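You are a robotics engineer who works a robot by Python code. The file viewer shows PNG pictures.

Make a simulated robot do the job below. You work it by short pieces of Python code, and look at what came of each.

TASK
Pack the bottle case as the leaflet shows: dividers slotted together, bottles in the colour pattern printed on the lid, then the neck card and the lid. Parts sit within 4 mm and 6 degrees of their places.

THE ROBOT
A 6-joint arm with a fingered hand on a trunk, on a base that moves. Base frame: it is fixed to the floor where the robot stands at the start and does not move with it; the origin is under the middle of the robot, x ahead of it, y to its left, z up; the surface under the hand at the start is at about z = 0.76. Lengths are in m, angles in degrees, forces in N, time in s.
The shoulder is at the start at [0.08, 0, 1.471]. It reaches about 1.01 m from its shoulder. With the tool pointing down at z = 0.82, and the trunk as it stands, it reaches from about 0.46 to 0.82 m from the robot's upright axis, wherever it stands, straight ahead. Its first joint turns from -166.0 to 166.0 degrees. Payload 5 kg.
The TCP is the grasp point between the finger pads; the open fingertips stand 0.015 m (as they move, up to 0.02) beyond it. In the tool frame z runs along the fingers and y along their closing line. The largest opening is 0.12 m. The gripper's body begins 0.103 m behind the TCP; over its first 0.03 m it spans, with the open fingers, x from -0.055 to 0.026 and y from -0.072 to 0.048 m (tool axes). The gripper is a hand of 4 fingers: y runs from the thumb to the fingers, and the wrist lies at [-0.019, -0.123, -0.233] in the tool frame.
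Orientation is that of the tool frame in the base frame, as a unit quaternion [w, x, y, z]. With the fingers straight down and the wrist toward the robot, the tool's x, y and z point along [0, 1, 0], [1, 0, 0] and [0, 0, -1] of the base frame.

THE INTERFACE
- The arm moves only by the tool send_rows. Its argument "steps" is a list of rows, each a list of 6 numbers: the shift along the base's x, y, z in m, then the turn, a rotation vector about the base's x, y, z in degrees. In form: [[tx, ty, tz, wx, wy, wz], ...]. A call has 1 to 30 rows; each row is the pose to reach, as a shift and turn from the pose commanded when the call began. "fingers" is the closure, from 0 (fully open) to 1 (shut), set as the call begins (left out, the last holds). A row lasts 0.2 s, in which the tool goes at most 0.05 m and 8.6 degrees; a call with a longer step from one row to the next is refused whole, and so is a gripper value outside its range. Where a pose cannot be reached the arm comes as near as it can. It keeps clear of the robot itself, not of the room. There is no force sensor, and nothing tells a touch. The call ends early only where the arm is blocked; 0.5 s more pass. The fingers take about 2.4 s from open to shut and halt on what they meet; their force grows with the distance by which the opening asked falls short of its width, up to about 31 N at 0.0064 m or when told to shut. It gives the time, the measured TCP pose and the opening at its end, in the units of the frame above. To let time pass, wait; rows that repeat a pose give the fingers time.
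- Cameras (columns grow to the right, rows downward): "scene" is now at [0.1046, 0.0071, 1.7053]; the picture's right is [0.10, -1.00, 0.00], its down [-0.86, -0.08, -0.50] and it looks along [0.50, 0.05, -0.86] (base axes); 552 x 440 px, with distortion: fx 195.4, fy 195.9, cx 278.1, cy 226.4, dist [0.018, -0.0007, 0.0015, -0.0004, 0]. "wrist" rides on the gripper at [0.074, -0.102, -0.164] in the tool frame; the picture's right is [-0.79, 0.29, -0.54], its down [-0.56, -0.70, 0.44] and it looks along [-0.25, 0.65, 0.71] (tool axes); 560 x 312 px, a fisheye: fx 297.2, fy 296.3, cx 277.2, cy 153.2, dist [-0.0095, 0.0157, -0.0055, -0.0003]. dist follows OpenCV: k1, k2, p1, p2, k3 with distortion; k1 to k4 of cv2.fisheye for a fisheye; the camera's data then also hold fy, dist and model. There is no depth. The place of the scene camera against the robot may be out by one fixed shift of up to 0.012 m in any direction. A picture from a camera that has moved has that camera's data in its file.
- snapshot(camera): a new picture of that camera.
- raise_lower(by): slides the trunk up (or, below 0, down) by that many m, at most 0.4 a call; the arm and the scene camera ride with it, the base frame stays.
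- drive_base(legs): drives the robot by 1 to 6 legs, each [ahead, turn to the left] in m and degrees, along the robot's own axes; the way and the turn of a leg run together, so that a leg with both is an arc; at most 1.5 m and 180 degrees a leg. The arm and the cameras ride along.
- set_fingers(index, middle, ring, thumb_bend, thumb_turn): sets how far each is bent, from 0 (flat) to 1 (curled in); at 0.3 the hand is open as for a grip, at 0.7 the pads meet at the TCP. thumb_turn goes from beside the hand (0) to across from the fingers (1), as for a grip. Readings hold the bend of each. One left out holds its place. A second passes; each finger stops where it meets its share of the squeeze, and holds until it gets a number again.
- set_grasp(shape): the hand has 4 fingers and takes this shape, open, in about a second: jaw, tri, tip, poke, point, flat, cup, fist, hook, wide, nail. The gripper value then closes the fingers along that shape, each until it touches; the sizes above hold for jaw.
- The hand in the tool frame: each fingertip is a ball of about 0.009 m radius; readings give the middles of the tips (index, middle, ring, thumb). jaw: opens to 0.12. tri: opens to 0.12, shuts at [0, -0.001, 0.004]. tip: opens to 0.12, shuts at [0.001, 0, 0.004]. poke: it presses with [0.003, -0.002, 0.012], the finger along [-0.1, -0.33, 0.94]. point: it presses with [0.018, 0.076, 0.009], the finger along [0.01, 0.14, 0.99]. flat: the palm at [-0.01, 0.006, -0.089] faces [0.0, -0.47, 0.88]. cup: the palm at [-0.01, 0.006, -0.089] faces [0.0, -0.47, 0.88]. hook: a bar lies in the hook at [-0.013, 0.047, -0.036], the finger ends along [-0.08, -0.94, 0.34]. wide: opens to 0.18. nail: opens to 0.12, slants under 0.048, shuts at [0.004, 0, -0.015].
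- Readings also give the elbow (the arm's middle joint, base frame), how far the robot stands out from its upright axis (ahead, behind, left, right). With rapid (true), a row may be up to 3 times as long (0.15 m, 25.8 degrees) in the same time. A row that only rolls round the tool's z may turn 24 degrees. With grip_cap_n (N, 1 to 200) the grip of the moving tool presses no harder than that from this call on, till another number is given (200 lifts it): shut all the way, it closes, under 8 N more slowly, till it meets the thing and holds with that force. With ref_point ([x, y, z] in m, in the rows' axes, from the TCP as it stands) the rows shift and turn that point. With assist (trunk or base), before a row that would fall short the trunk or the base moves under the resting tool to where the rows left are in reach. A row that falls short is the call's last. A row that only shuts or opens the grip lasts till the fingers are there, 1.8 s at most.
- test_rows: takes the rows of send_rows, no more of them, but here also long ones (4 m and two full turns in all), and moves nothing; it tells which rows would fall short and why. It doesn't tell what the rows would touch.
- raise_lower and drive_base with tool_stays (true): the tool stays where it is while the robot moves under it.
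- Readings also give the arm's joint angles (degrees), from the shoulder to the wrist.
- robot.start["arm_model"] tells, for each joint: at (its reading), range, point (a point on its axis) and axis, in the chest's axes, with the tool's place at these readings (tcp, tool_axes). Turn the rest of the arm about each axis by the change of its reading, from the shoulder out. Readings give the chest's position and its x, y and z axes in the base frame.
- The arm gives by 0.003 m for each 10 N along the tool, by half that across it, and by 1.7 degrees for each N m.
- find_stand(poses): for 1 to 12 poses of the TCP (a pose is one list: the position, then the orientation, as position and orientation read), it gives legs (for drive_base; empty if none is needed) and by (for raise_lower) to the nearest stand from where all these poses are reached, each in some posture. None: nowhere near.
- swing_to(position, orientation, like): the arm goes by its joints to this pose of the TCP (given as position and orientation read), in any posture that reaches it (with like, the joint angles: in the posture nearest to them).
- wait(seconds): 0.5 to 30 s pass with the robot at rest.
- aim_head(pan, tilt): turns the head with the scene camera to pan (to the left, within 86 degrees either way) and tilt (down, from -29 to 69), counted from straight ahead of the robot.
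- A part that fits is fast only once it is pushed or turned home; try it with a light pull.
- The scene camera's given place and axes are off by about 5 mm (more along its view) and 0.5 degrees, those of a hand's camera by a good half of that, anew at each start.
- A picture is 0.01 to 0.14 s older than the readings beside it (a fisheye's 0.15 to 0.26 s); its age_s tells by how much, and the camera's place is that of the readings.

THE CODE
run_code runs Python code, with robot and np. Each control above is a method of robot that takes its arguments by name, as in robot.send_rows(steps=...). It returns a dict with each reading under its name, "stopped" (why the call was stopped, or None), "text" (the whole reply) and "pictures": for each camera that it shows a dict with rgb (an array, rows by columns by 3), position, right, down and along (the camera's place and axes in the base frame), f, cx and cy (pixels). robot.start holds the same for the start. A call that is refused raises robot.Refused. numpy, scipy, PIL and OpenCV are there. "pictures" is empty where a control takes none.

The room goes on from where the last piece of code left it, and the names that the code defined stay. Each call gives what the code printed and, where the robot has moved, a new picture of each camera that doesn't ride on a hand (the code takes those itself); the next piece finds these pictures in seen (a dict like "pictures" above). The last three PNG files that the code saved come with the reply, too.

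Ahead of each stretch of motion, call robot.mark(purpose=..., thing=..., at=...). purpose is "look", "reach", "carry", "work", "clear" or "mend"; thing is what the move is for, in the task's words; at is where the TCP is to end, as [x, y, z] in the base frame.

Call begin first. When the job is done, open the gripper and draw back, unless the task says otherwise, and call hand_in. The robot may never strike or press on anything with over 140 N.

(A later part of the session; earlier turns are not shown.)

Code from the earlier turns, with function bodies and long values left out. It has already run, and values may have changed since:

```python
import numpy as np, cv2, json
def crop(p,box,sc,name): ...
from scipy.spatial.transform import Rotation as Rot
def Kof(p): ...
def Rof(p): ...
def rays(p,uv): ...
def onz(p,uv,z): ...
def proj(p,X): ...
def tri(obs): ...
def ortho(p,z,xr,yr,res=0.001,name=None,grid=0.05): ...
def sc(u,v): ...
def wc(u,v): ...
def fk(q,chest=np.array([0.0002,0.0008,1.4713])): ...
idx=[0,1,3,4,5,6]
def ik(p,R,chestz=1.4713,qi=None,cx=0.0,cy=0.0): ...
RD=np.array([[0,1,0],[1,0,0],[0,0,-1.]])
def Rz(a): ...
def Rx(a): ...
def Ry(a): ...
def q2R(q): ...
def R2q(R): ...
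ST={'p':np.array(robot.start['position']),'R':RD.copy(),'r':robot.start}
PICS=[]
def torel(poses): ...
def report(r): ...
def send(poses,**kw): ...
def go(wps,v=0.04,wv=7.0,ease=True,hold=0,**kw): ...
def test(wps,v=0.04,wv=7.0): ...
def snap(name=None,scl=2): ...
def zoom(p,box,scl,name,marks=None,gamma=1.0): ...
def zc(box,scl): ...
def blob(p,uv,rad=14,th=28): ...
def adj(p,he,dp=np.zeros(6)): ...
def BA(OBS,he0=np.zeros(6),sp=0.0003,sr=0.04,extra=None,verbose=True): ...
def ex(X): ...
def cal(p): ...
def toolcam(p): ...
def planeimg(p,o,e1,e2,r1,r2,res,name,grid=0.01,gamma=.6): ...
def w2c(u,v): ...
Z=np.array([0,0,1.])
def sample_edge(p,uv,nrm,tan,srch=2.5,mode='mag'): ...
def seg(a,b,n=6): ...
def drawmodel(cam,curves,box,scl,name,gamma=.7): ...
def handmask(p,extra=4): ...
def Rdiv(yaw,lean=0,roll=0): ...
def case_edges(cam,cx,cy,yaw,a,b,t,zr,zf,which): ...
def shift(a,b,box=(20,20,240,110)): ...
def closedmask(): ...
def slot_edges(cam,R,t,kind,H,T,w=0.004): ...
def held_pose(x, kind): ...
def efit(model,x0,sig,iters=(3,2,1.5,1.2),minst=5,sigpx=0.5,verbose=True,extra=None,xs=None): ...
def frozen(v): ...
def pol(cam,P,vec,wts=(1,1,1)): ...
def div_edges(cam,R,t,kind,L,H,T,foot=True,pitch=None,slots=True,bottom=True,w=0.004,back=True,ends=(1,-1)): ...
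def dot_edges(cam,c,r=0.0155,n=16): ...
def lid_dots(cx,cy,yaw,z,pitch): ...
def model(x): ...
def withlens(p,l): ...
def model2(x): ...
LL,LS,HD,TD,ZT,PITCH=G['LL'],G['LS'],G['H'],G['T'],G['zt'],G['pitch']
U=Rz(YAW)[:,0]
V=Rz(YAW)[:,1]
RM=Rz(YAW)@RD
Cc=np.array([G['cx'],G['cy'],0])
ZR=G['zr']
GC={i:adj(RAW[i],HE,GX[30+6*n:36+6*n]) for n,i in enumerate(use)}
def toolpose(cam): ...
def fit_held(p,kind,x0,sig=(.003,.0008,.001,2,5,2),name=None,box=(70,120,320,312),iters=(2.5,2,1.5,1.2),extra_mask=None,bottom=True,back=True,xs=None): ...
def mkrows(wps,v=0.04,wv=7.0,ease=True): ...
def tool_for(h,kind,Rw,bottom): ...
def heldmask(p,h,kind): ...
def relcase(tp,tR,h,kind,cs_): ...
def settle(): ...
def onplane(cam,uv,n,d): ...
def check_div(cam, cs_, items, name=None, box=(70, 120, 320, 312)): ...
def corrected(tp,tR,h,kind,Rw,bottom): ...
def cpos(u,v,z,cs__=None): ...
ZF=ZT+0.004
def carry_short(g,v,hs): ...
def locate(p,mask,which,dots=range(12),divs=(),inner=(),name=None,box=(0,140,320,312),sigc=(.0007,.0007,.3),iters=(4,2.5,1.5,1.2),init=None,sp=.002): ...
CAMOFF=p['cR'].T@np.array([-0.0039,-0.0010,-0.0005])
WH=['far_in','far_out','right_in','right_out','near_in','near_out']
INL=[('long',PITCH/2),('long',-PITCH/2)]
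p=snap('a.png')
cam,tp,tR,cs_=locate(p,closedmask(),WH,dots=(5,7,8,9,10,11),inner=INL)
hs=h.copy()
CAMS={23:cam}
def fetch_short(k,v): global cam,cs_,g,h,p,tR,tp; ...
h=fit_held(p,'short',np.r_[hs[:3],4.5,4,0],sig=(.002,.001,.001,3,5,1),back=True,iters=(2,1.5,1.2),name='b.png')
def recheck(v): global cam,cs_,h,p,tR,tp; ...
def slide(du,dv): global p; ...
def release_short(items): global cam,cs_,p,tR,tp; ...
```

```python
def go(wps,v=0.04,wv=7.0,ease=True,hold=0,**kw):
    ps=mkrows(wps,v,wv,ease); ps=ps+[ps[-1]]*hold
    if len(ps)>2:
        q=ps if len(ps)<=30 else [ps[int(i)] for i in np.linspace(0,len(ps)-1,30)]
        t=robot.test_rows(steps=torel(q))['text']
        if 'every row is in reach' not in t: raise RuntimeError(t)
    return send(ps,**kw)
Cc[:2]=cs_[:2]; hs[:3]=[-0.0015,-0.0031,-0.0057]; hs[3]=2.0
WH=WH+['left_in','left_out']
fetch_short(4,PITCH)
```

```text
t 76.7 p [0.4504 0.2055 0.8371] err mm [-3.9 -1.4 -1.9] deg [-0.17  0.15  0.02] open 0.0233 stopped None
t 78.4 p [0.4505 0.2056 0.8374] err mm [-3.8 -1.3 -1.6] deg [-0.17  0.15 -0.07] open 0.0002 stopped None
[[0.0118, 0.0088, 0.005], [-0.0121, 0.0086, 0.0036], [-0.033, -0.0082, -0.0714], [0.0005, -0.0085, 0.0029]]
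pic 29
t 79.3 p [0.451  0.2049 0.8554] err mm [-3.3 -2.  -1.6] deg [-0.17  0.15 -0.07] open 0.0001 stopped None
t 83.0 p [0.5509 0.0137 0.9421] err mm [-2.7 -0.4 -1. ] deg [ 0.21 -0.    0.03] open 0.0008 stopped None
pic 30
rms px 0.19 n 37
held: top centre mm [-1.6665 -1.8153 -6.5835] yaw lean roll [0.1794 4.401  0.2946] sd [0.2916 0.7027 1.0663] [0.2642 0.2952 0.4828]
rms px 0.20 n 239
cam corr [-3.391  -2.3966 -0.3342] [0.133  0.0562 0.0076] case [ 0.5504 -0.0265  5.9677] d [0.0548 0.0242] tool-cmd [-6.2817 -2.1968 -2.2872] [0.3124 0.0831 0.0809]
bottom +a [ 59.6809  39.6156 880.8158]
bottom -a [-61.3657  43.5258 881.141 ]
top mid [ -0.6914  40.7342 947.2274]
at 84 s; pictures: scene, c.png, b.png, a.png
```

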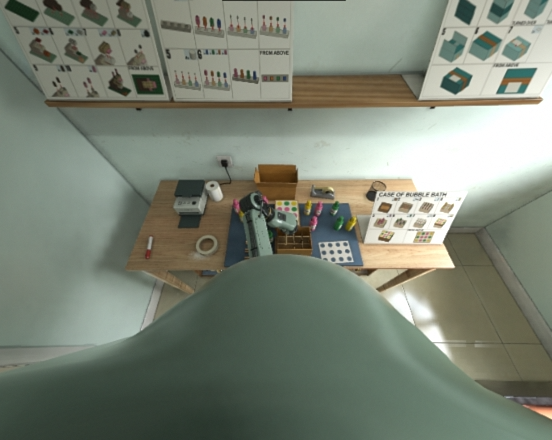

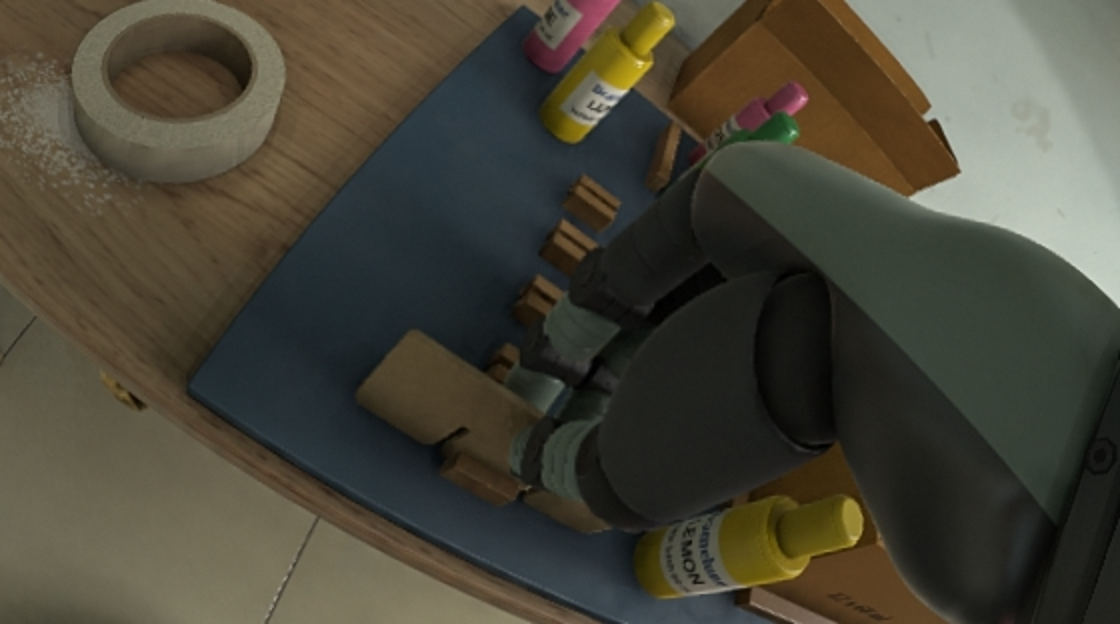

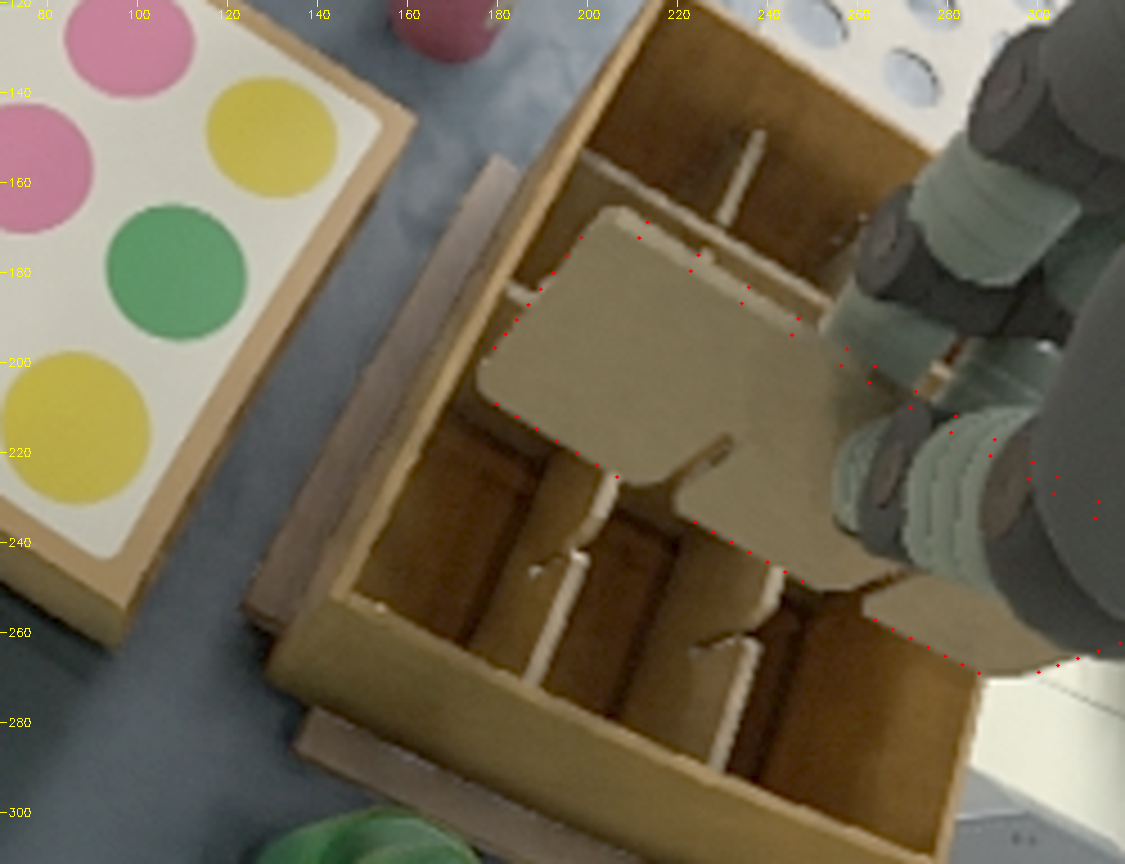

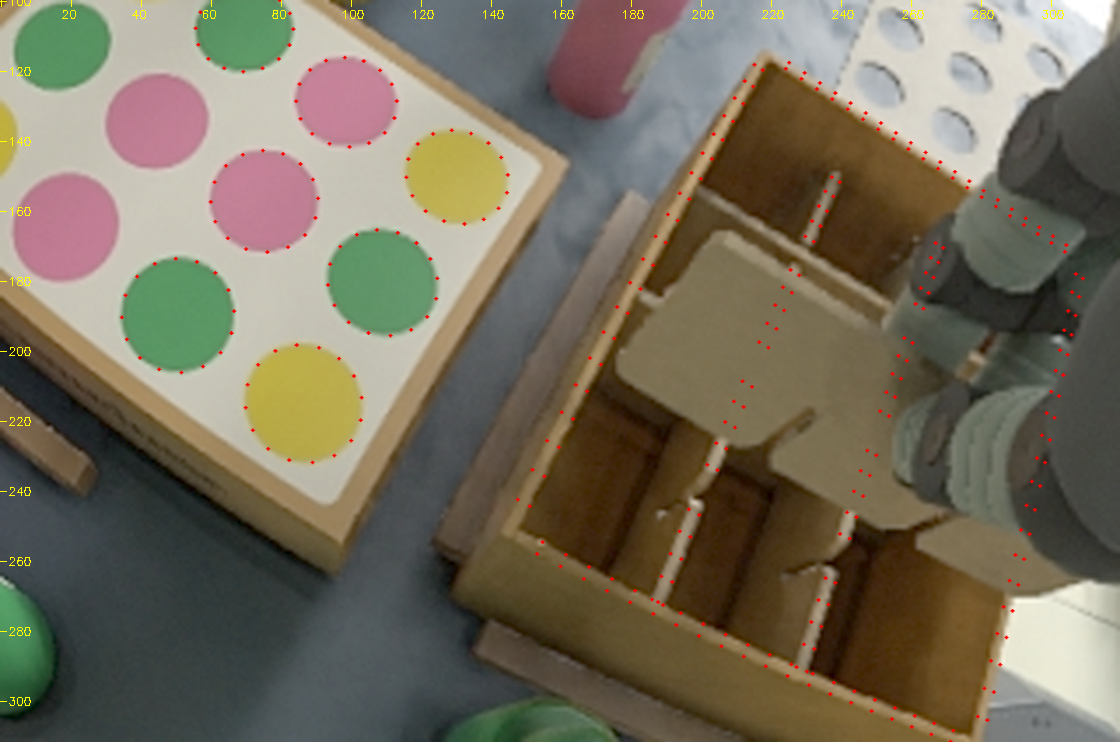

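```python
pb,Rb=corrected(tp,tR,h,'short',Rdiv(cs_[2]-90),cpos(0,PITCH,0.875))
send([(pb+Z*0.002,Rb)]+[(pb-Z*d,Rb) for d in (0.002,0.007,0.016,0.025,0.033,0.042,0.051,0.058,0.064,0.070,0.076,0.079,0.080)])
p=snap('a.png')
```

```text
t 86.7 p [0.5532 0.015  0.8577] err mm [-1.1 -0.2  0.6] deg [-0.34 -0.23  0.03] open 0.0001 stopped None
pic 31
at 87 s; pictures: scene, a.png
```

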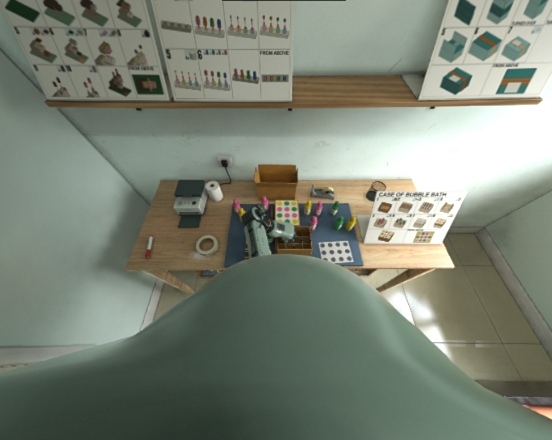

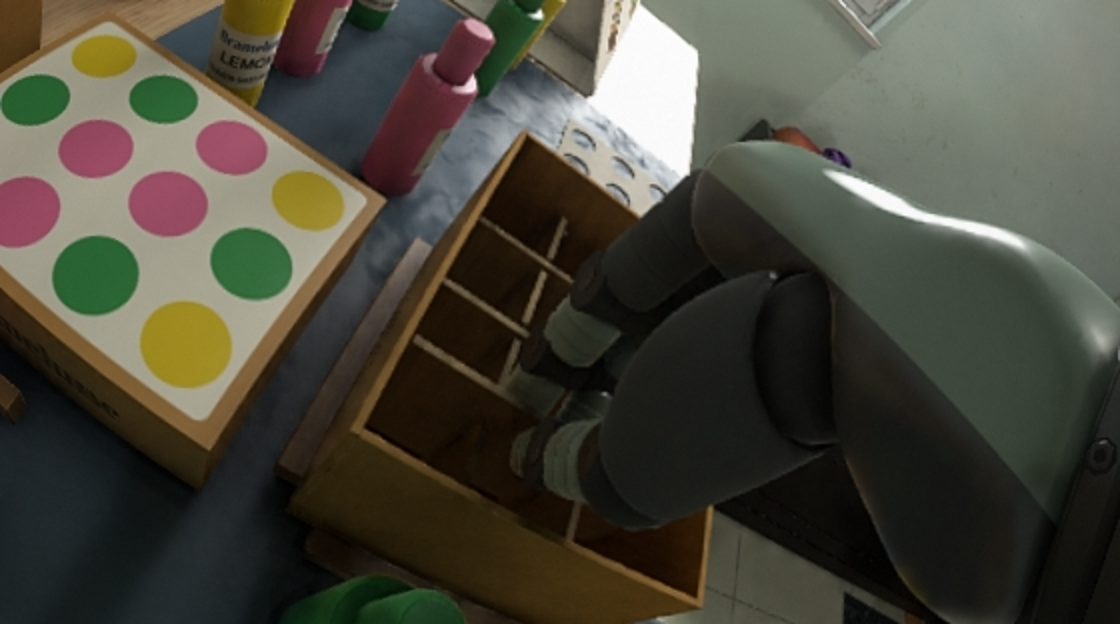

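```python
release_short([('short',-PITCH),('short',0),('short',PITCH)])
```

```text
t 87.9 p [0.5537 0.0151 0.8563] err mm [-0.6 -0.1 -0.8] deg [-0.22 -0.33  0.26] open 0.0055 stopped None
[[0.0096, 0.0102, 0.0041], [-0.0106, 0.0112, 0.0042], [-0.0328, -0.0049, -0.0779], [-0.0009, -0.0128, 0.0049]]
t 89.2 p [0.5509 0.0228 0.9271] err mm [-2.3 -2.4 -0. ] deg [-0.23 -0.01  0.14] open 0.0068 stopped None
pic 32
rms px 0.20 n 258
cam corr [-2.972  -1.2995 -0.2529] [ 0.123   0.0476 -0.0158] case [ 0.5506 -0.0265  5.8915] d [0.2253 0.003 ] tool-cmd [-4.7449 -3.1978 -2.3295] [-0.1441  0.1576  0.2092]
rms px 0.14 n 55
[[-0.   -0.    0.8  -0.13]
 [-0.01  0.    0.8   0.14]
 [-0.02 -0.    1.18  0.51]]
at 90 s; pictures: scene, a.png, b.png
```

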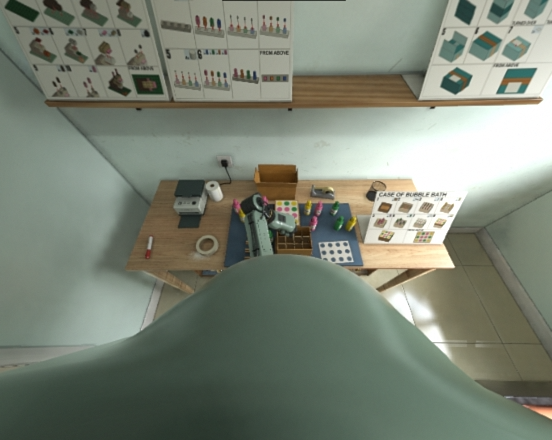

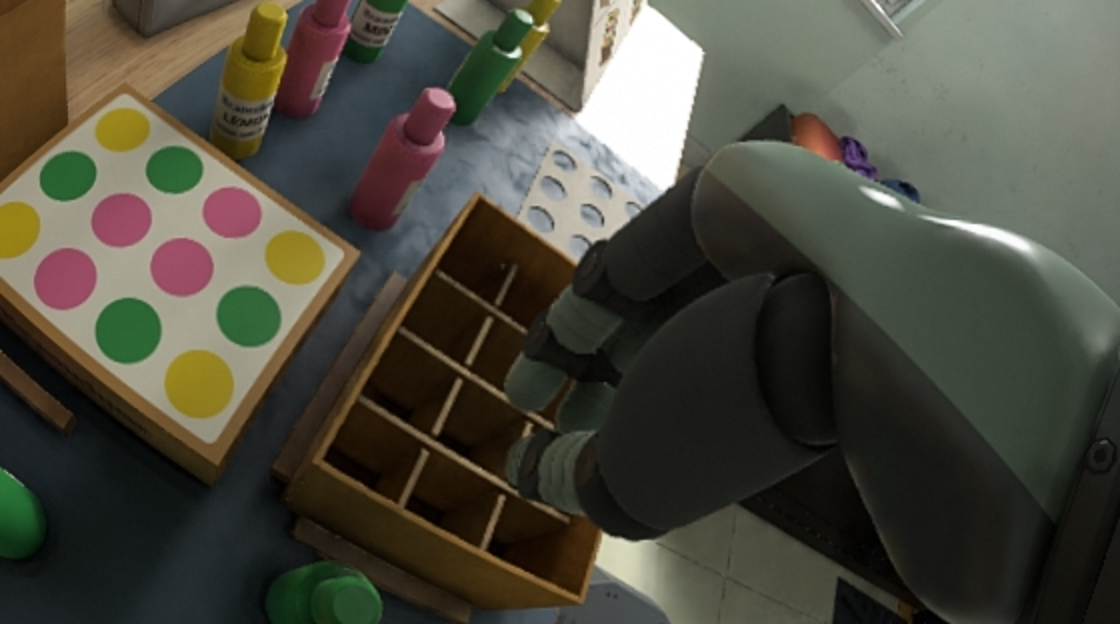

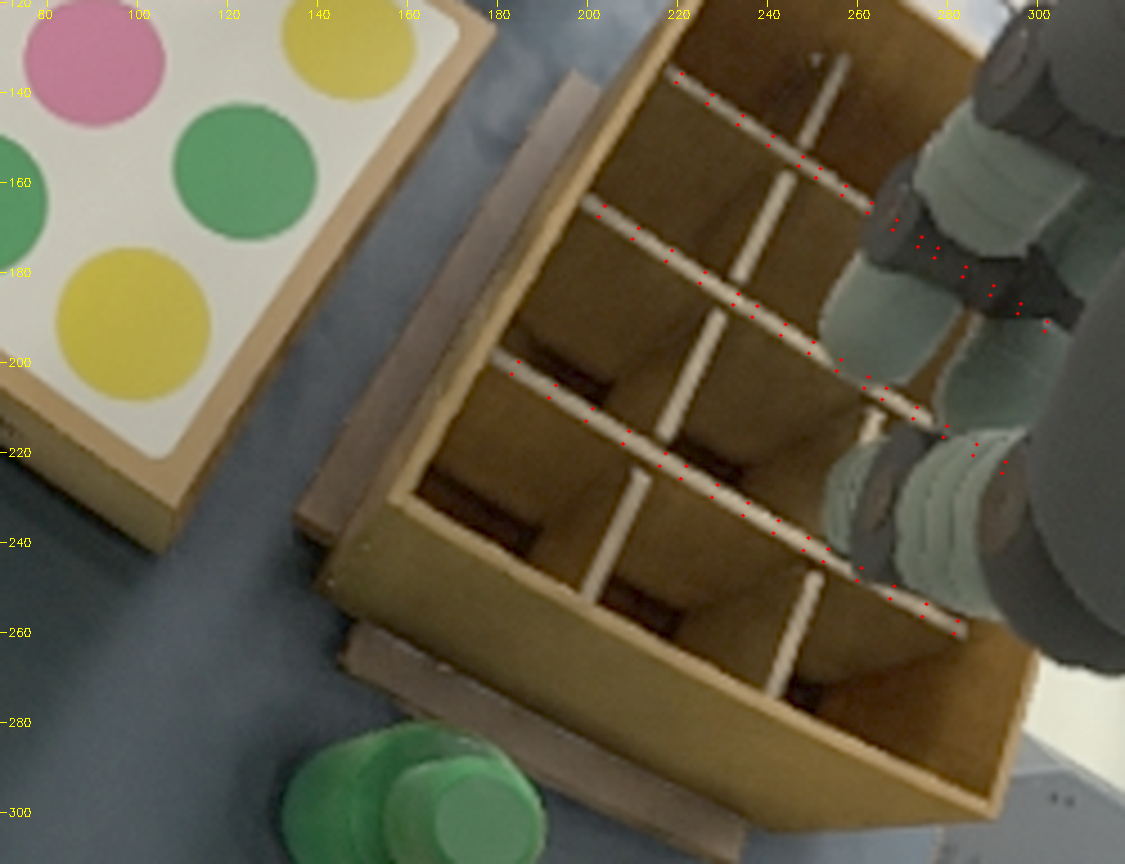

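```python
Cc[:2]=cs_[:2]; CY=5.92
def bottle_edges(cam,t,R,rb,hs_,rc,ht,parts=('body','cap','top','bot')):
    c=R.T@(cam['position']-t); d=np.hypot(c[0],c[1]); ph=np.arctan2(c[1],c[0]); E=[]
    c0=frozen(c)
    def add(P): E.append((cam,P@R.T+t,'mag'))
    steep=np.hypot(c0[0],c0[1])/(c0[2]-hs_)
    for nm,r,lo,hi in (('body',rb,0.008,hs_-0.008),('cap',rc,hs_+0.008,ht-0.004)):
        if nm in parts and steep>0.25:
            for sg in (1,-1):
                a=ph+sg*np.arccos(min(r/d,1)); add(seg((r*np.cos(a),r*np.sin(a),lo),(r*np.cos(a),r*np.sin(a),hi),8 if nm=='body' else 5))
    if 'top' in parts:
        a=ph+np.pi+np.linspace(-1.1,1.1,9); add(np.c_[(rc-.0004)*np.cos(a),(rc-.0004)*np.sin(a),0*a+ht-.0004])
    if 'bot' in parts and steep>0.25:
        a=ph+np.linspace(-1.0,1.0,9); add(np.c_[(rb-.0008)*np.cos(a),(rb-.0008)*np.sin(a),0*a+.0008])
    if 'sh' in parts:
        a=ph+np.linspace(-1.1,1.1,9); add(np.c_[rc*np.cos(a),rc*np.sin(a),0*a+hs_])
    return E
ALL=dict(GC); ALL.update(CAMS)
for i,wh in ((12,None),(17,None)):
    ALL[i]=locate(PICS[i],closedmask(),['near_in','near_out','right_in','right_out','left_out','far_in','far_out'],divs=(2,),sigc=(.001,.001,.3),sp=.004)[0]
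caps={'P1':[(2,(421,101)),(3,(465,69)),(4,(498,14)),(6,(474,51))],'Y1':[(1,(203,53)),(2,(429,181)),(3,(483,200)),(4,(523,144)),(6,(494,181))],
'P2':[(0,(158,193)),(1,(386,88)),(2,(606,214)),(8,(389,24))],'G1':[(0,(62,270)),(1,(319,123)),(2,(563,268)),(8,(306,56)),(12,(311,13))],
'G2':[(1,(255,302)),(8,(204,269)),(12,(199,222)),(17,(274,175)),(32,(348,603))],'Y2':[(1,(141,447)),(8,(40,455)),(17,(94,355))],
'Y3':[(0,(487,429)),(23,(166,78)),(28,(212,44)),(32,(269,11))],'P3':[(0,(565,474)),(23,(257,31)),(28,(294,6))],'P4':[(2,(822,521)),(23,(364,177)),(28,(398,136)),(32,(437,101))],
'Y4':[(1,(788,514)),(8,(858,536)),(23,(517,23)),(28,(528,7))],'G4':[(8,(812,503)),(12,(843,491)),(23,(479,55)),(28,(496,34)),(32,(520,19))]}
BP={}
for k,o in caps.items():
    X,e=tri([(ALL[i],wc(*uv)) for i,uv in o]); BP[k]=X; print(k,X,np.abs(e).max())
BP['G3']=np.array([0.787,-0.246,0.886])
print(onz(ALL[23],wc(308,92),0.7776+0.005), onz(ALL[28],wc(331,70),0.7776+0.005))
```

```text
rms px 0.14 n 291
cam corr [ 0.0015  2.1221 -0.6484] [-0.0087  0.0376  0.0548] case [ 0.5502 -0.0259  5.8763] d [-0.3843  0.581 ] tool-cmd [-2.4569 -0.6719 -1.5653] [ 0.1553  0.0061 -0.2504]
rms px 0.32 n 318
cam corr [-0.3573 -1.6969 -2.511 ] [ 0.4854 -0.1914  0.1553] case [ 0.5501 -0.0244  5.9534] d [-0.4633  2.0401] tool-cmd [-1.661  -2.1824 -4.3297] [ 0.5094 -0.4389  0.0657]
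P1 [0.7458 0.3147 0.886 ] 0.5
Y1 [0.6885 0.2701 0.8853] 0.8
P2 [0.7842 0.1561 0.8833] 0.5
G1 [0.7068 0.1649 0.8847] 0.7
G2 [0.5689 0.1034 0.8835] 1.3
Y2 [0.4642 0.1    0.8818] 0.8
Y3 [ 0.7776 -0.0964  0.8843] 0.7
P3 [ 0.7766 -0.1576  0.8845] 0.3
P4 [ 0.6731 -0.1284  0.8835] 1.0
Y4 [ 0.6926 -0.335   0.8824] 1.0
G4 [ 0.6885 -0.2703  0.882 ] 0.6
[[ 0.7806 -0.2463  0.7826]] [[ 0.7807 -0.2466  0.7826]]
at 90 s; pictures: none, as the robot has not moved
```

```python
del ALL[17]
BP['G3']=np.array([0.7835,-0.2500,0.884])
views={'P1':[2,3,4,6],'Y1':[1,2,3,4,6,8,12],'P2':[0,1,8,12],'G1':[0,1,8,12],'G2':[1,8,12],'Y2':[1,8],'Y3':[0,23,28],'P3':[0,23,28],'P4':[23,28,32],'G4':[8,12,23,28],'Y4':[8,23],'G3':[23,28]}
bk=list(views)
for i in ALL: ALL[i]=dict(ALL[i]); ALL[i]['mask']=closedmask() if i>=5 else (handmask(ALL[i]) if i>1 else np.zeros((312,560),np.uint8))
def model(x):
    E=[]
    for i in ALL:
        for n,k in enumerate(bk):
            if i in views[k]: E+=bottle_edges(ALL[i],np.r_[x[5+2*n:7+2*n],x[4]],np.eye(3),*x[:4])
    return E
x0=[0.0175,0.08,0.0095,0.107,0.7776]+[v for k in bk for v in BP[k][:2]]
x,sd,res=efit(model,x0,[.002,.0001,.002,.003,.002]+[.003]*24,iters=(3,2,1.5,1.2))
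print(x[:5],sd[:5])
for n,k in enumerate(bk): BP[k]=np.r_[x[5+2*n:7+2*n],0]; print(k,BP[k],sd[5+2*n:7+2*n]*1000)
E=model(x); BX=x.copy()
drawmodel(ALL[4],[e[1] for e in E if e[0] is ALL[4]],(150,0,320,180),5,'a.png')
drawmodel(ALL[23],[e[1] for e in E if e[0] is ALL[23]],(40,0,280,170),4.5,'b.png')
c_=ALL[4]; d=BP['Y1']-c_['position']*[1,1,0]; d/=np.linalg.norm(d)
planeimg(c_,BP['Y1']+Z*x[4],np.cross(d,Z),-Z,(-.04,.04),(-.125,.03),.0002,'c.png');
```

```text
rms px 0.40 n 1570
[0.018  0.08   0.0104 0.1087 0.777 ] [0.     0.0001 0.     0.0001 0.0002]
P1 [0.7466 0.3147 0.    ] [0.1944 0.0699]
Y1 [0.6894 0.2701 0.    ] [0.122  0.0481]
P2 [0.7824 0.1555 0.    ] [0.1951 0.1197]
G1 [0.7055 0.1637 0.    ] [0.1425 0.1121]
G2 [0.5672 0.1035 0.    ] [0.1198 0.1003]
Y2 [0.4626 0.0992 0.    ] [0.0876 0.1405]
Y3 [ 0.7763 -0.095   0.    ] [0.1379 0.1299]
P3 [ 0.7753 -0.1564  0.    ] [0.143  0.1758]
P4 [ 0.6725 -0.1259  0.    ] [0.0859 0.1627]
G4 [ 0.6871 -0.2671  0.    ] [0.1419 0.2356]
Y4 [ 0.6912 -0.3332  0.    ] [0.1977 0.4047]
G3 [ 0.7858 -0.2491  0.    ] [0.2457 0.3446]
at 90 s; pictures: a.png, b.png, c.png
```

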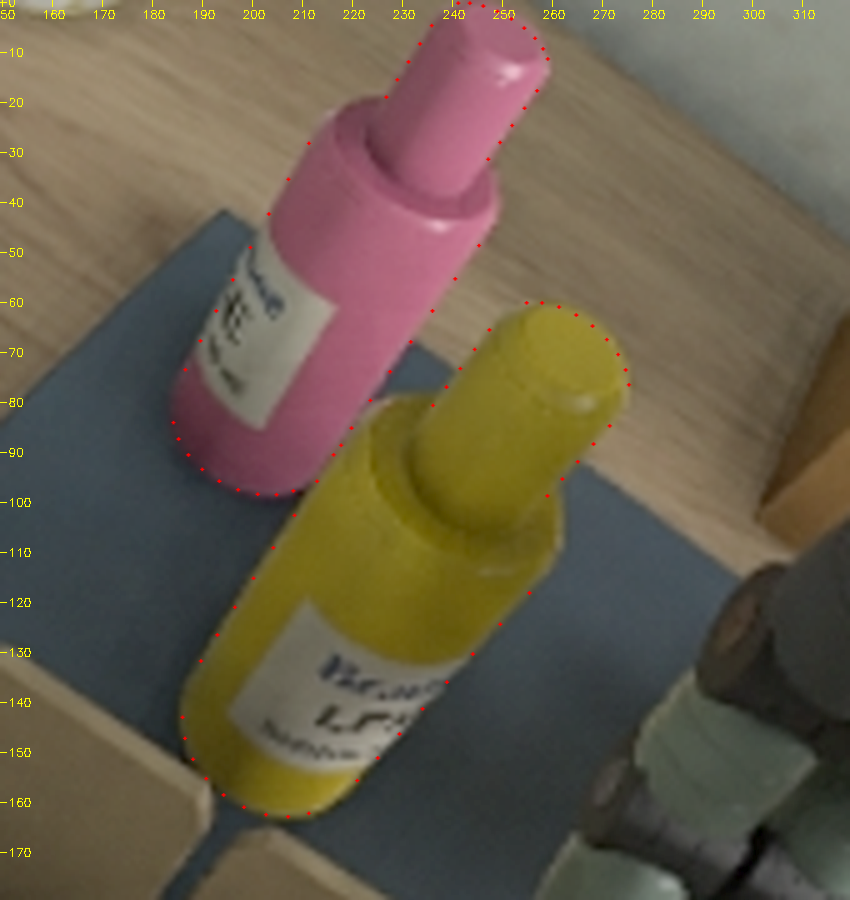

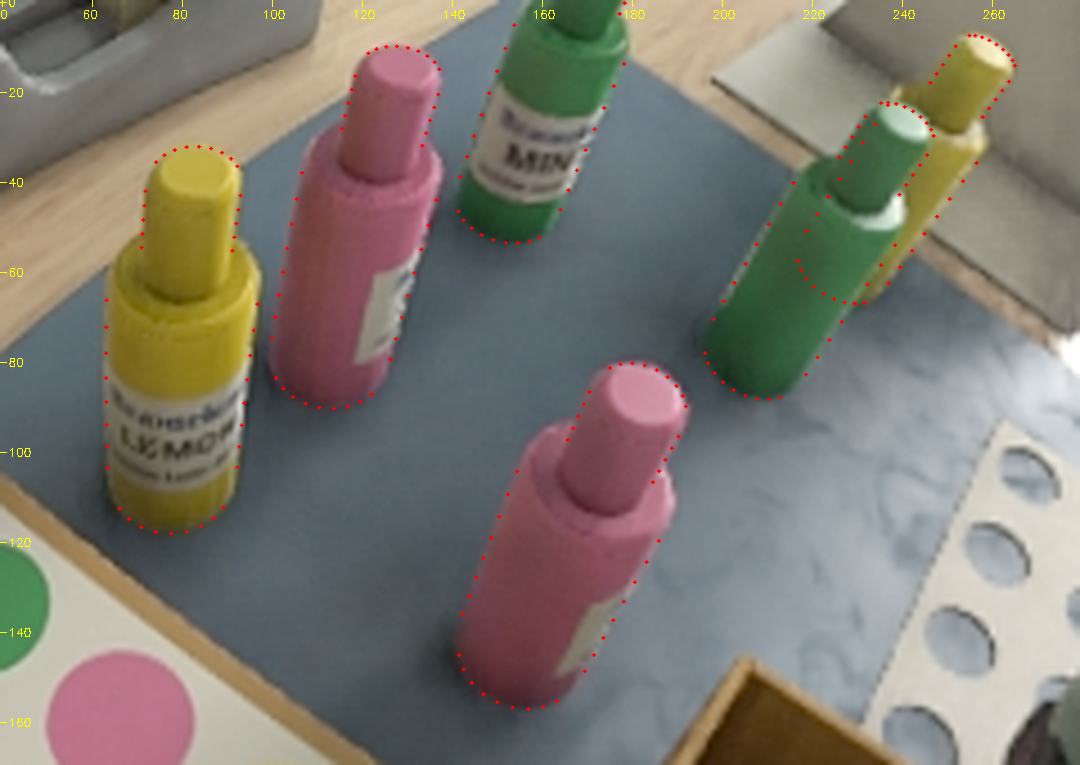

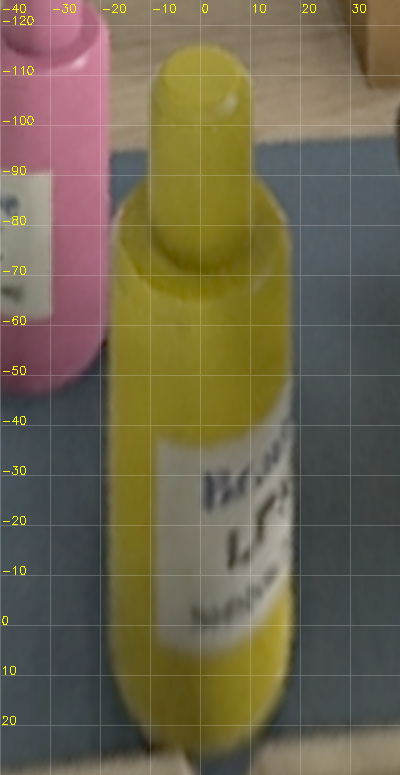

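```python
RB,HS,RC,HB=0.018,0.080,0.0103,0.1087; ZM=0.777
for nm,o in {'front top L':[(0,(168,52)),(1,(395,2))],'front top R':[(0,(466,232)),(1,(617,143)),(8,(664,101)),(12,(684,72))],'front bot R':[(0,(386,328)),(1,(536,221)),(8,(565,192)),(12,(581,167))]}.items():
    print(nm,tri([(ALL[i],wc(*uv)) for i,uv in o]))
def ikdeg(p,R,cz):
    q,e,P=ik(np.array(p),R,cz); return np.round(q[idx]),round(e,3)
for k in BP:
    b=BP[k]; az=np.degrees(np.arctan2(b[1],b[0]-.08))
    for yaw in (5.8,az):
        print(k,round(yaw),[ikdeg(b+Z*z,Rz(yaw)@RD,1.511) for z in (0.88,1.005)])
for (u,v,yaw) in [(0,1.5,60),(0,-1.5,-60),(1,.5,30),(1,.5,-30),(-1,1.5,0)]:
    print(u,v,yaw,[ikdeg(cpos(u*PITCH,v*PITCH,z),Rz(yaw)@RM,1.511) for z in (0.885,1.005)])
```

```text
front top L (array([0.8499, 0.2119, 0.9151]), [array([1.2, 3.5]), array([-0.5, -2.7])])
front top R (array([ 0.8588, -0.0212,  0.9317]), [array([1.3, 0.5]), array([-0.4,  0.9]), array([-0.6, -0.4]), array([-0.1, -1.1])])
front bot R (array([ 0.8323, -0.0149,  0.8291]), [array([ 0., -0.]), array([-0. ,  0.1]), array([0.1, 0.1]), array([-0.1, -0.3])])
P1 6 [(array([-27.,  40.,  37., -19., -44.,  31.]), np.float64(0.0)), (array([-27.,  37.,  65., -14., -67.,  23.]), np.float64(0.0))]
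P1 25 [(array([-23.,  40.,  38.,   2., -41.,  -3.]), np.float64(0.0)), (array([-23.,  37.,  65.,   1., -65.,  -2.]), np.float64(0.0))]
Y1 6 [(array([-26.,  25.,  64., -15., -55.,  25.]), np.float64(0.0)), (array([-26.,  26.,  84., -12., -75.,  20.]), np.float64(0.0))]
Y1 24 [(array([-22.,  25.,  64.,   2., -52.,  -3.]), np.float64(0.0)), (array([-22.,  26.,  84.,   1., -73.,  -2.]), np.float64(0.0))]
P2 6 [(array([-12.,  35.,  47.,  -5., -45.,   9.]), np.float64(0.0)), (array([-12.,  33.,  71.,  -4., -67.,   7.]), np.float64(0.0))]
P2 12 [(array([-11.,  35.,  46.,   2., -45.,  -3.]), np.float64(0.0)), (array([-11.,  34.,  70.,   1., -67.,  -2.]), np.float64(0.0))]
G1 6 [(array([-15.,  21.,  70.,  -6., -55.,  11.]), np.float64(0.0)), (array([-15.,  23.,  89.,  -5., -75.,   9.]), np.float64(0.0))]
G1 15 [(array([-13.,  21.,  70.,   2., -54.,  -3.]), np.float64(0.0)), (array([-13.,  23.,  88.,   1., -74.,  -2.]), np.float64(0.0))]
G2 6 [(array([-11.,  -1.,  99.,  -4., -61.,   6.]), np.float64(0.0)), (array([-11.,   3., 116.,  -3., -82.,   5.]), np.float64(0.0))]
G2 12 [(array([ -9.,  -1.,  99.,   2., -61.,  -3.]), np.float64(0.0)), (array([ -9.,   3., 116.,   2., -82.,  -3.]), np.float64(0.0))]
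Y2 6 [(array([-14., -15., 113.,  -6., -61.,  10.]), np.float64(0.0)), (array([-14., -12., 131.,  -5., -83.,   8.]), np.float64(0.0))]
Y2 15 [(array([-10., -15., 112.,   3., -60.,  -5.]), np.float64(0.0)), (array([-10., -11., 131.,   2., -83.,  -4.]), np.float64(0.0))]
Y3 6 [(array([ 12.,  34.,  49.,  15., -48., -25.]), np.float64(0.0)), (array([ 12.,  32.,  72.,  12., -70., -19.]), np.float64(0.0))]
Y3 -8 [(array([ 10.,  31.,  53.,   2., -48.,  -3.]), np.float64(0.0)), (array([ 10.,  31.,  75.,   1., -69.,  -2.]), np.float64(0.0))]
P3 6 [(array([ 18.,  37.,  43.,  19., -47., -33.]), np.float64(0.0)), (array([ 18.,  35.,  68.,  15., -69., -25.]), np.float64(0.0))]
P3 -13 [(array([ 15.,  34.,  49.,   2., -46.,  -3.]), np.float64(0.0)), (array([ 15.,  33.,  72.,   1., -68.,  -2.]), np.float64(0.0))]
P4 6 [(array([ 18.,  17.,  76.,  17., -60., -28.]), np.float64(0.0)), (array([ 18.,  19.,  94.,  15., -79., -23.]), np.float64(0.0))]
P4 -12 [(array([ 14.,  15.,  79.,   2., -57.,  -3.]), np.float64(0.0)), (array([ 14.,  17.,  97.,   1., -77.,  -2.]), np.float64(0.0))]
Y4 6 [(array([ 37.,  39.,  39.,  30., -53., -55.]), np.float64(0.0)), (array([ 37.,  36.,  66.,  25., -74., -43.]), np.float64(0.0))]
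Y4 -29 [(array([ 31.,  30.,  55.,   2., -49.,  -3.]), np.float64(0.0)), (array([ 31.,  30.,  77.,   1., -70.,  -2.]), np.float64(0.0))]
G4 6 [(array([ 32.,  30.,  56.,  26., -58., -46.]), np.float64(0.0)), (array([ 32.,  30.,  77.,  22., -77., -37.]), np.float64(0.0))]
G4 -24 [(array([ 26.,  24.,  65.,   2., -52.,  -3.]), np.float64(0.0)), (array([ 26.,  25.,  85.,   1., -73.,  -2.]), np.float64(0.0))]
G3 6 [(array([ 25.,  53.,  12.,  32., -35., -53.]), np.float64(0.041)), (array([ 26.,  43.,  53.,  20., -65., -35.]), np.float64(0.0))]
G3 -19 [(array([ 21.,  44.,  30.,   2., -37.,  -3.]), np.float64(0.0)), (array([ 21.,  39.,  61.,   1., -63.,  -2.]), np.float64(0.0))]
0 1.5 60 [(array([ 11.,   8.,  89.,  36., -88., -75.]), np.float64(0.0)), (array([  11.,   11.,  105.,   37., -104.,  -64.]), np.float64(0.0))]
0 -1.5 -60 [(array([  0.,   1.,  97., -30., -77.,  55.]), np.float64(0.0)), (array([  0.,   5., 114., -29., -94.,  45.]), np.float64(0.0))]
1 0.5 30 [(array([ 12.,   7.,  90.,  28., -73., -50.]), np.float64(0.0)), (array([ 12.,  10., 107.,  26., -90., -41.]), np.float64(0.0))]
1 0.5 -30 [(array([ -5.,   2.,  97., -18., -66.,  31.]), np.float64(0.0)), (array([ -5.,   5., 114., -17., -85.,  25.]), np.float64(0.0))]
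-1 1.5 0 [(array([  0., -11., 110.,   4., -62.,  -7.]), np.float64(0.0)), (array([  0.,  -7., 127.,   4., -83.,  -5.]), np.float64(0.0))]
at 90 s; pictures: none, as the robot has not moved
```

```python
DEL=np.array([-0.0005,0.0027,0]); B0=np.array([-0.0018,-0.0010,-0.0014])
def bias(R): return B0+(R-RM)@DEL
HB0=np.array([0.0005,-0.002,-0.0048,0,0])   # cap top centre in the tool frame, leans
def bpose(x):
    R=np.diag([1,-1,-1.])@Rot.from_euler('xy',x[3:5],degrees=True).as_matrix()
    return R,np.array(x[:3])-R@np.array([0,0,HB])
def grasp_pose(k,yaw):
    R=Rz(yaw)@RM; return BP[k]+Z*(ZM+HB)-R@HB0[:3]-bias(R),R
def capmask():
    m=np.zeros((312,560),np.uint8)
    cv2.fillPoly(m,[np.array([(250,200),(254,175),(290,112),(345,80),(360,68),(560,130),(560,312),(440,312),(420,232),(345,286),(300,282),(262,268),(247,254),(247,234),(258,224),(262,212)])],1)
    return cv2.dilate(m,np.ones((3,3),np.uint8))
def fit_bottle(p,x0,sig=(.001,.001,.001,4,4),iters=(4,3,2,1.5,1.2),name=None,parts=('body','bot'),xs=None):
    cam=toolcam(p); cam['mask']=capmask()
    def model(x):
        R,t=bpose(x); return bottle_edges(cam,t,R,RB,HS,RC,HB,parts)
    x,sd,res=efit(model,x0,sig,iters=iters,xs=xs)
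    print('bottle: top mm',x[:3]*1000,'leans',x[3:],'sd',sd[:3]*1000,sd[3:],'bottom',bpose(x)[1]*1000)
    if name: drawmodel(cam,[e[1] for e in model(x)],(150,150,340,312),5,name,gamma=.6)
    return x
gp,gR=grasp_pose('Y2',0)
robot.mark(purpose='reach',thing='yellow bottle',at=list(gp))
r=go([(gp*[1,1,0]+Z*0.935-0.015*V,Rz(-8)@gR),(gp+Z*0.03,gR),(gp,gR)],v=0.035,wv=7.5,fingers=0.65)
print(r['fingertips'])
p=snap('a.png')
```

```text
t 93.3 p [0.4648 0.0986 0.8811] err mm [-1.6 -1.3 -1.2] deg [0.08 0.09 0.02] open 0.0408 stopped None
[[0.0108, 0.0298, 0.0046], [-0.0101, 0.0301, 0.0041], [-0.0334, -0.0086, -0.0658], [-0.0009, -0.0308, 0.0043]]
pic 33
at 93 s; pictures: scene, a.png
```

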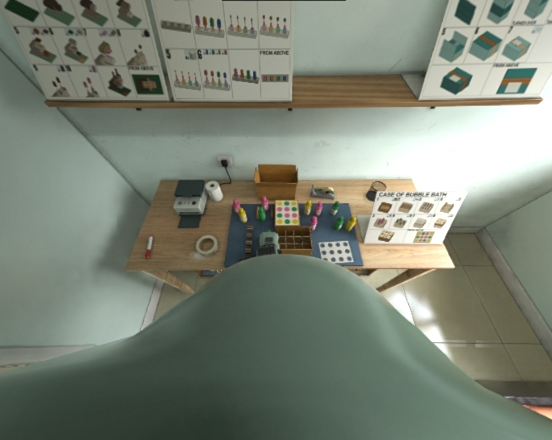

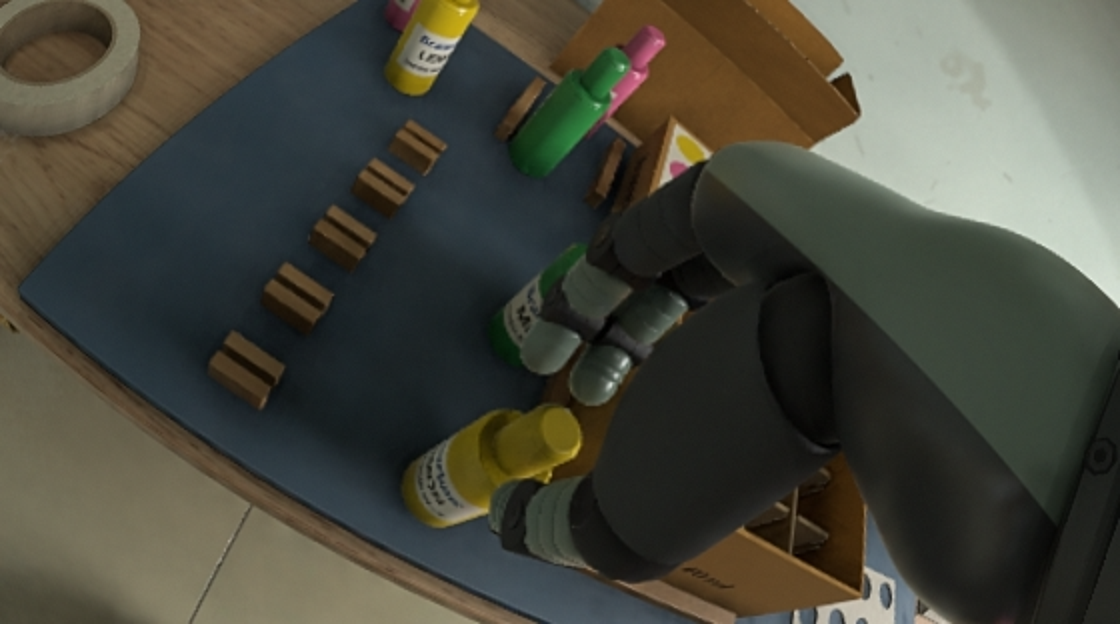

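```python
hb=fit_bottle(p,HB0,sig=(.004,.004,.004,.2,.2),parts=('body','bot','top'),name='a.png')
r=go([(ST['p'],None)],fingers=1.0,grip_cap_n=10); print(r['fingertips'])
p=snap()
hb=fit_bottle(p,hb,sig=(.002,.002,.002,2,2),parts=('body','bot'),name='b.png')
```

```text
rms px 0.23 n 22
bottle: top mm [ 0.1767 -3.8351 -7.2137] leans [-0.0167 -0.0347] sd [0.5042 0.7354 2.1435] [0.1935 0.1845] bottom [  0.2424  -3.8034 101.4863]
t 95.0 p [0.4648 0.0987 0.881 ] err mm [-1.6 -1.2 -1.3] deg [0.08 0.09 0.02] open 0.0137 stopped None
[[0.011, 0.0124, 0.0047], [-0.0117, 0.0186, 0.0049], [-0.0334, -0.0086, -0.0658], [0.0, -0.0182, 0.0039]]
pic 34
rms px 0.25 n 22
bottle: top mm [ 0.3496 -3.1866 -7.6321] leans [0.1914 0.1435] sd [0.8785 1.4215 1.6945] [0.8921 0.5878] bottom [  0.0773  -3.5496 101.0669]
at 95 s; pictures: scene, a.png, b.png
```

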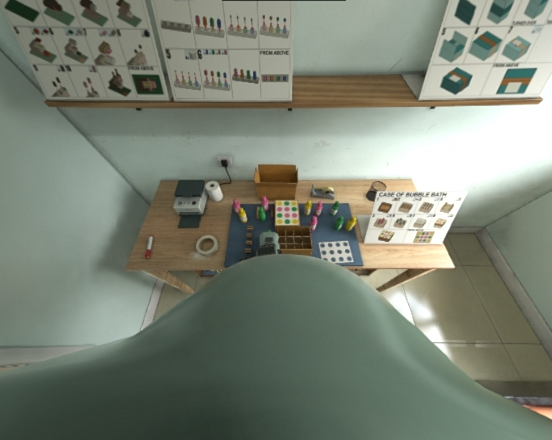

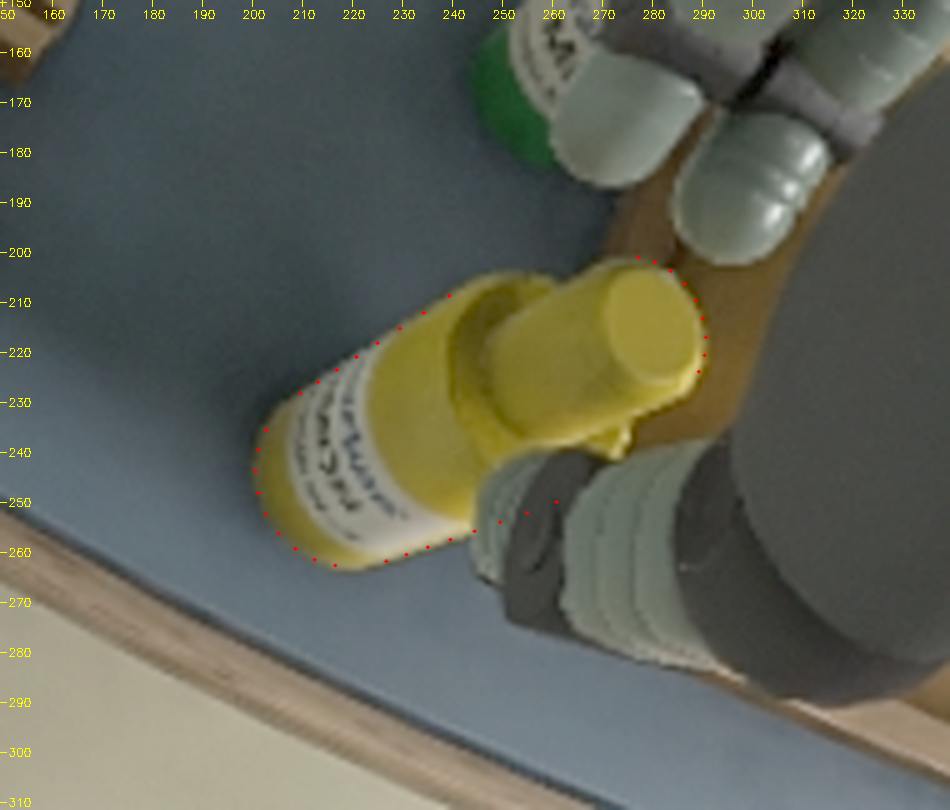

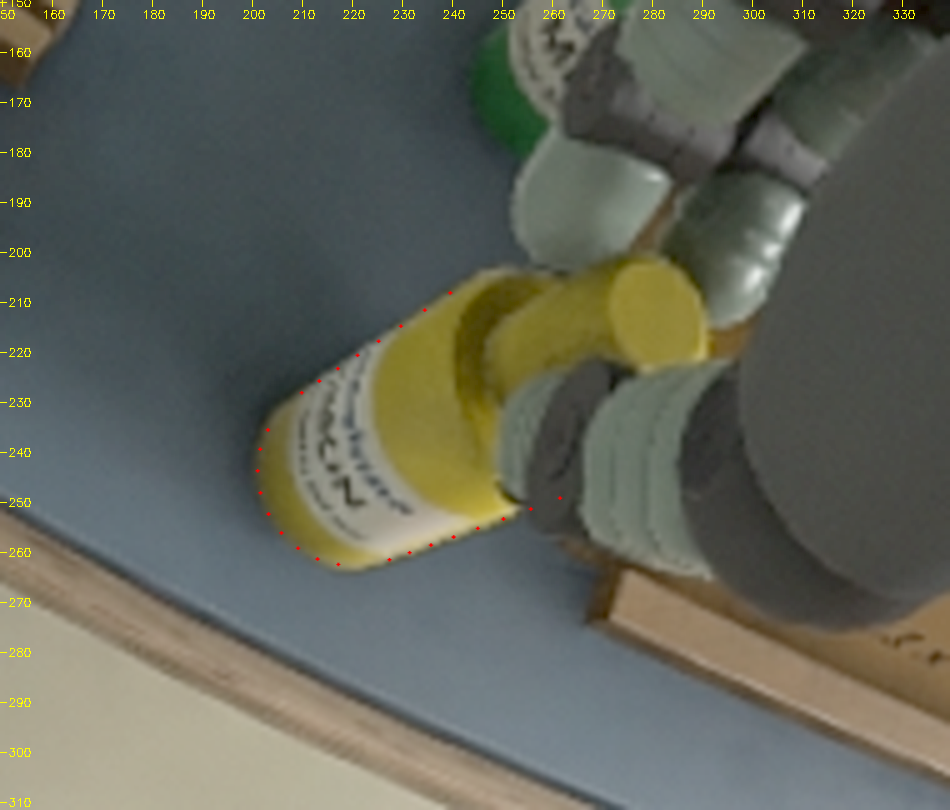

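```python
def capmask():
    m=np.zeros((312,560),np.uint8)
    cv2.fillPoly(m,[np.array([(250,198),(254,175),(290,112),(345,80),(360,68),(560,130),(560,312),(440,312),(420,232),(345,276),(300,276),(262,260),(247,250),(247,230),(258,221),(296,218),(296,196),(262,197)])],1)
    return cv2.dilate(m,np.ones((3,3),np.uint8))
def btool(hb,yaw,bottom):
    Rh,th=bpose(hb); R0_=Rz(yaw)@RM; a=R0_@Rh[:,2]
    ax=np.cross(a,Z); R=Rot.from_rotvec(ax/max(np.linalg.norm(ax),1e-9)*np.arcsin(np.linalg.norm(ax))).as_matrix()@R0_
    return bottom-R@th,R
def bottlemask(p,hb):
    Rh,th=bpose(hb); a=np.linspace(0,2*np.pi,24)
    P=np.vstack([np.c_[RB*np.cos(a),RB*np.sin(a),0*a+z] for z in (0,HS)]+[np.c_[RC*np.cos(a),RC*np.sin(a),0*a+HB]])@Rh.T+th
    m=np.zeros((312,560),np.uint8); cv2.fillConvexPoly(m,cv2.convexHull(np.round(proj(toolcam(p),P)).astype(np.int32)),1)
    return cv2.dilate(m,np.ones((7,7),np.uint8))|capmask()|handmask(p)
PLACED=[]
def occl(p,bots):
    # mask of standing bottles
    m=np.zeros((312,560),np.uint8); a=np.linspace(0,2*np.pi,16); cam=cal(p)
    for b,z0 in bots:
        for r_,lo,hi in ((RB+.001,z0,HS),(RC+.001,HS,HB)):
            P=np.vstack([np.c_[r_*np.cos(a),r_*np.sin(a),0*a+z] for z in (lo,hi)])+b
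            if ((P-cam['position'])@Rof(cam))[:,2].min()<0.03: continue
            cv2.fillConvexPoly(m,cv2.convexHull(np.round(proj(cam,P)).astype(np.int32)),1)
    return cv2.dilate(m,np.ones((7,7),np.uint8))
LEFT=set(BP)
def scenemask(p): return occl(p,[(BP[k]+Z*ZM,0) for k in LEFT]+[(cpos(u*PITCH,v*PITCH,ZF),HS-.005) for u,v in PLACED])
INA=INL+[('short',-PITCH),('short',0),('short',PITCH)]
def check_bottle(u,v,name='a.png',inner=()):
    global p,hb,cam,tp,tR,cs_,CAMOFF
    settle();p=snap(); print(ST['r']['fingertips'])
    hb=fit_bottle(p,np.r_[hb[:3],0,0],sig=(.0015,.0015,.0007,4,4),parts=('body','bot','top'),name='b.png',xs=hb)
    CAMOFF=p['cR'].T@((p['cR']-RM)@DEL+np.array([-.0003,.0008,-.0003]))
    cam,tp,tR,cs_=locate(p,bottlemask(p,hb)|scenemask(p),WH,inner=inner,name=name,box=(0,20,400,312))
    Rh,th=bpose(hb); b=tp+tR@th; ax=tR@Rh[:,2]; Rc=Rz(cs_[2])
    print('bottom off mm',Rc.T@(b-cpos(u*PITCH,v*PITCH,0))*1000,'axis deg',np.degrees(Rc.T@ax)[:2])
LEFT.discard('Y2')
u,v=-1,1.5
tp_,tR_=btool(hb,0,cpos(u*PITCH,v*PITCH,ZR+0.006))
robot.mark(purpose='carry',thing='yellow bottle',at=list(tp_-Z*0.093))
r=go([(gp+Z*0.09,gR),(gp*[.8,.8,0]+tp_*[.2,.2,0]+Z*0.992,gR),(tp_*[1,1,0]+Z*0.992-bias(tR_),tR_),(tp_-bias(tR_),tR_)],v=0.03)
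check_bottle(u,v)
```

```text
t 97.3 p [0.5056 0.0321 0.9776] err mm [-1.9 -0.6 -2.1] deg [ 0.25 -0.05  0.02] open 0.0136 stopped None
pic 35
[[0.0116, 0.0131, 0.0047], [-0.0121, 0.0173, 0.0044], [-0.0339, -0.0058, -0.0778], [0.0014, -0.0152, 0.0024]]
rms px 0.19 n 28
bottle: top mm [-0.6078 -1.005  -8.0222] leans [ 2.313  -1.4765] sd [0.4686 0.6411 0.7519] [0.2965 0.2674] bottom [  2.1908  -5.3921 100.5531]
rms px 0.13 n 155
cam corr [ 0.2376  1.681  -1.0278] [0.019  0.01   0.0209] case [ 0.5503 -0.0265  5.9027] d [-0.2849 -0.0377] tool-cmd [-1.9573  0.553  -3.0696] [ 0.0853 -0.0734 -0.0505]
bottom off mm [ -1.3926   3.8323 876.1073] axis deg [ 2.0358 -1.7006]
at 98 s; pictures: scene, b.png, a.png
```

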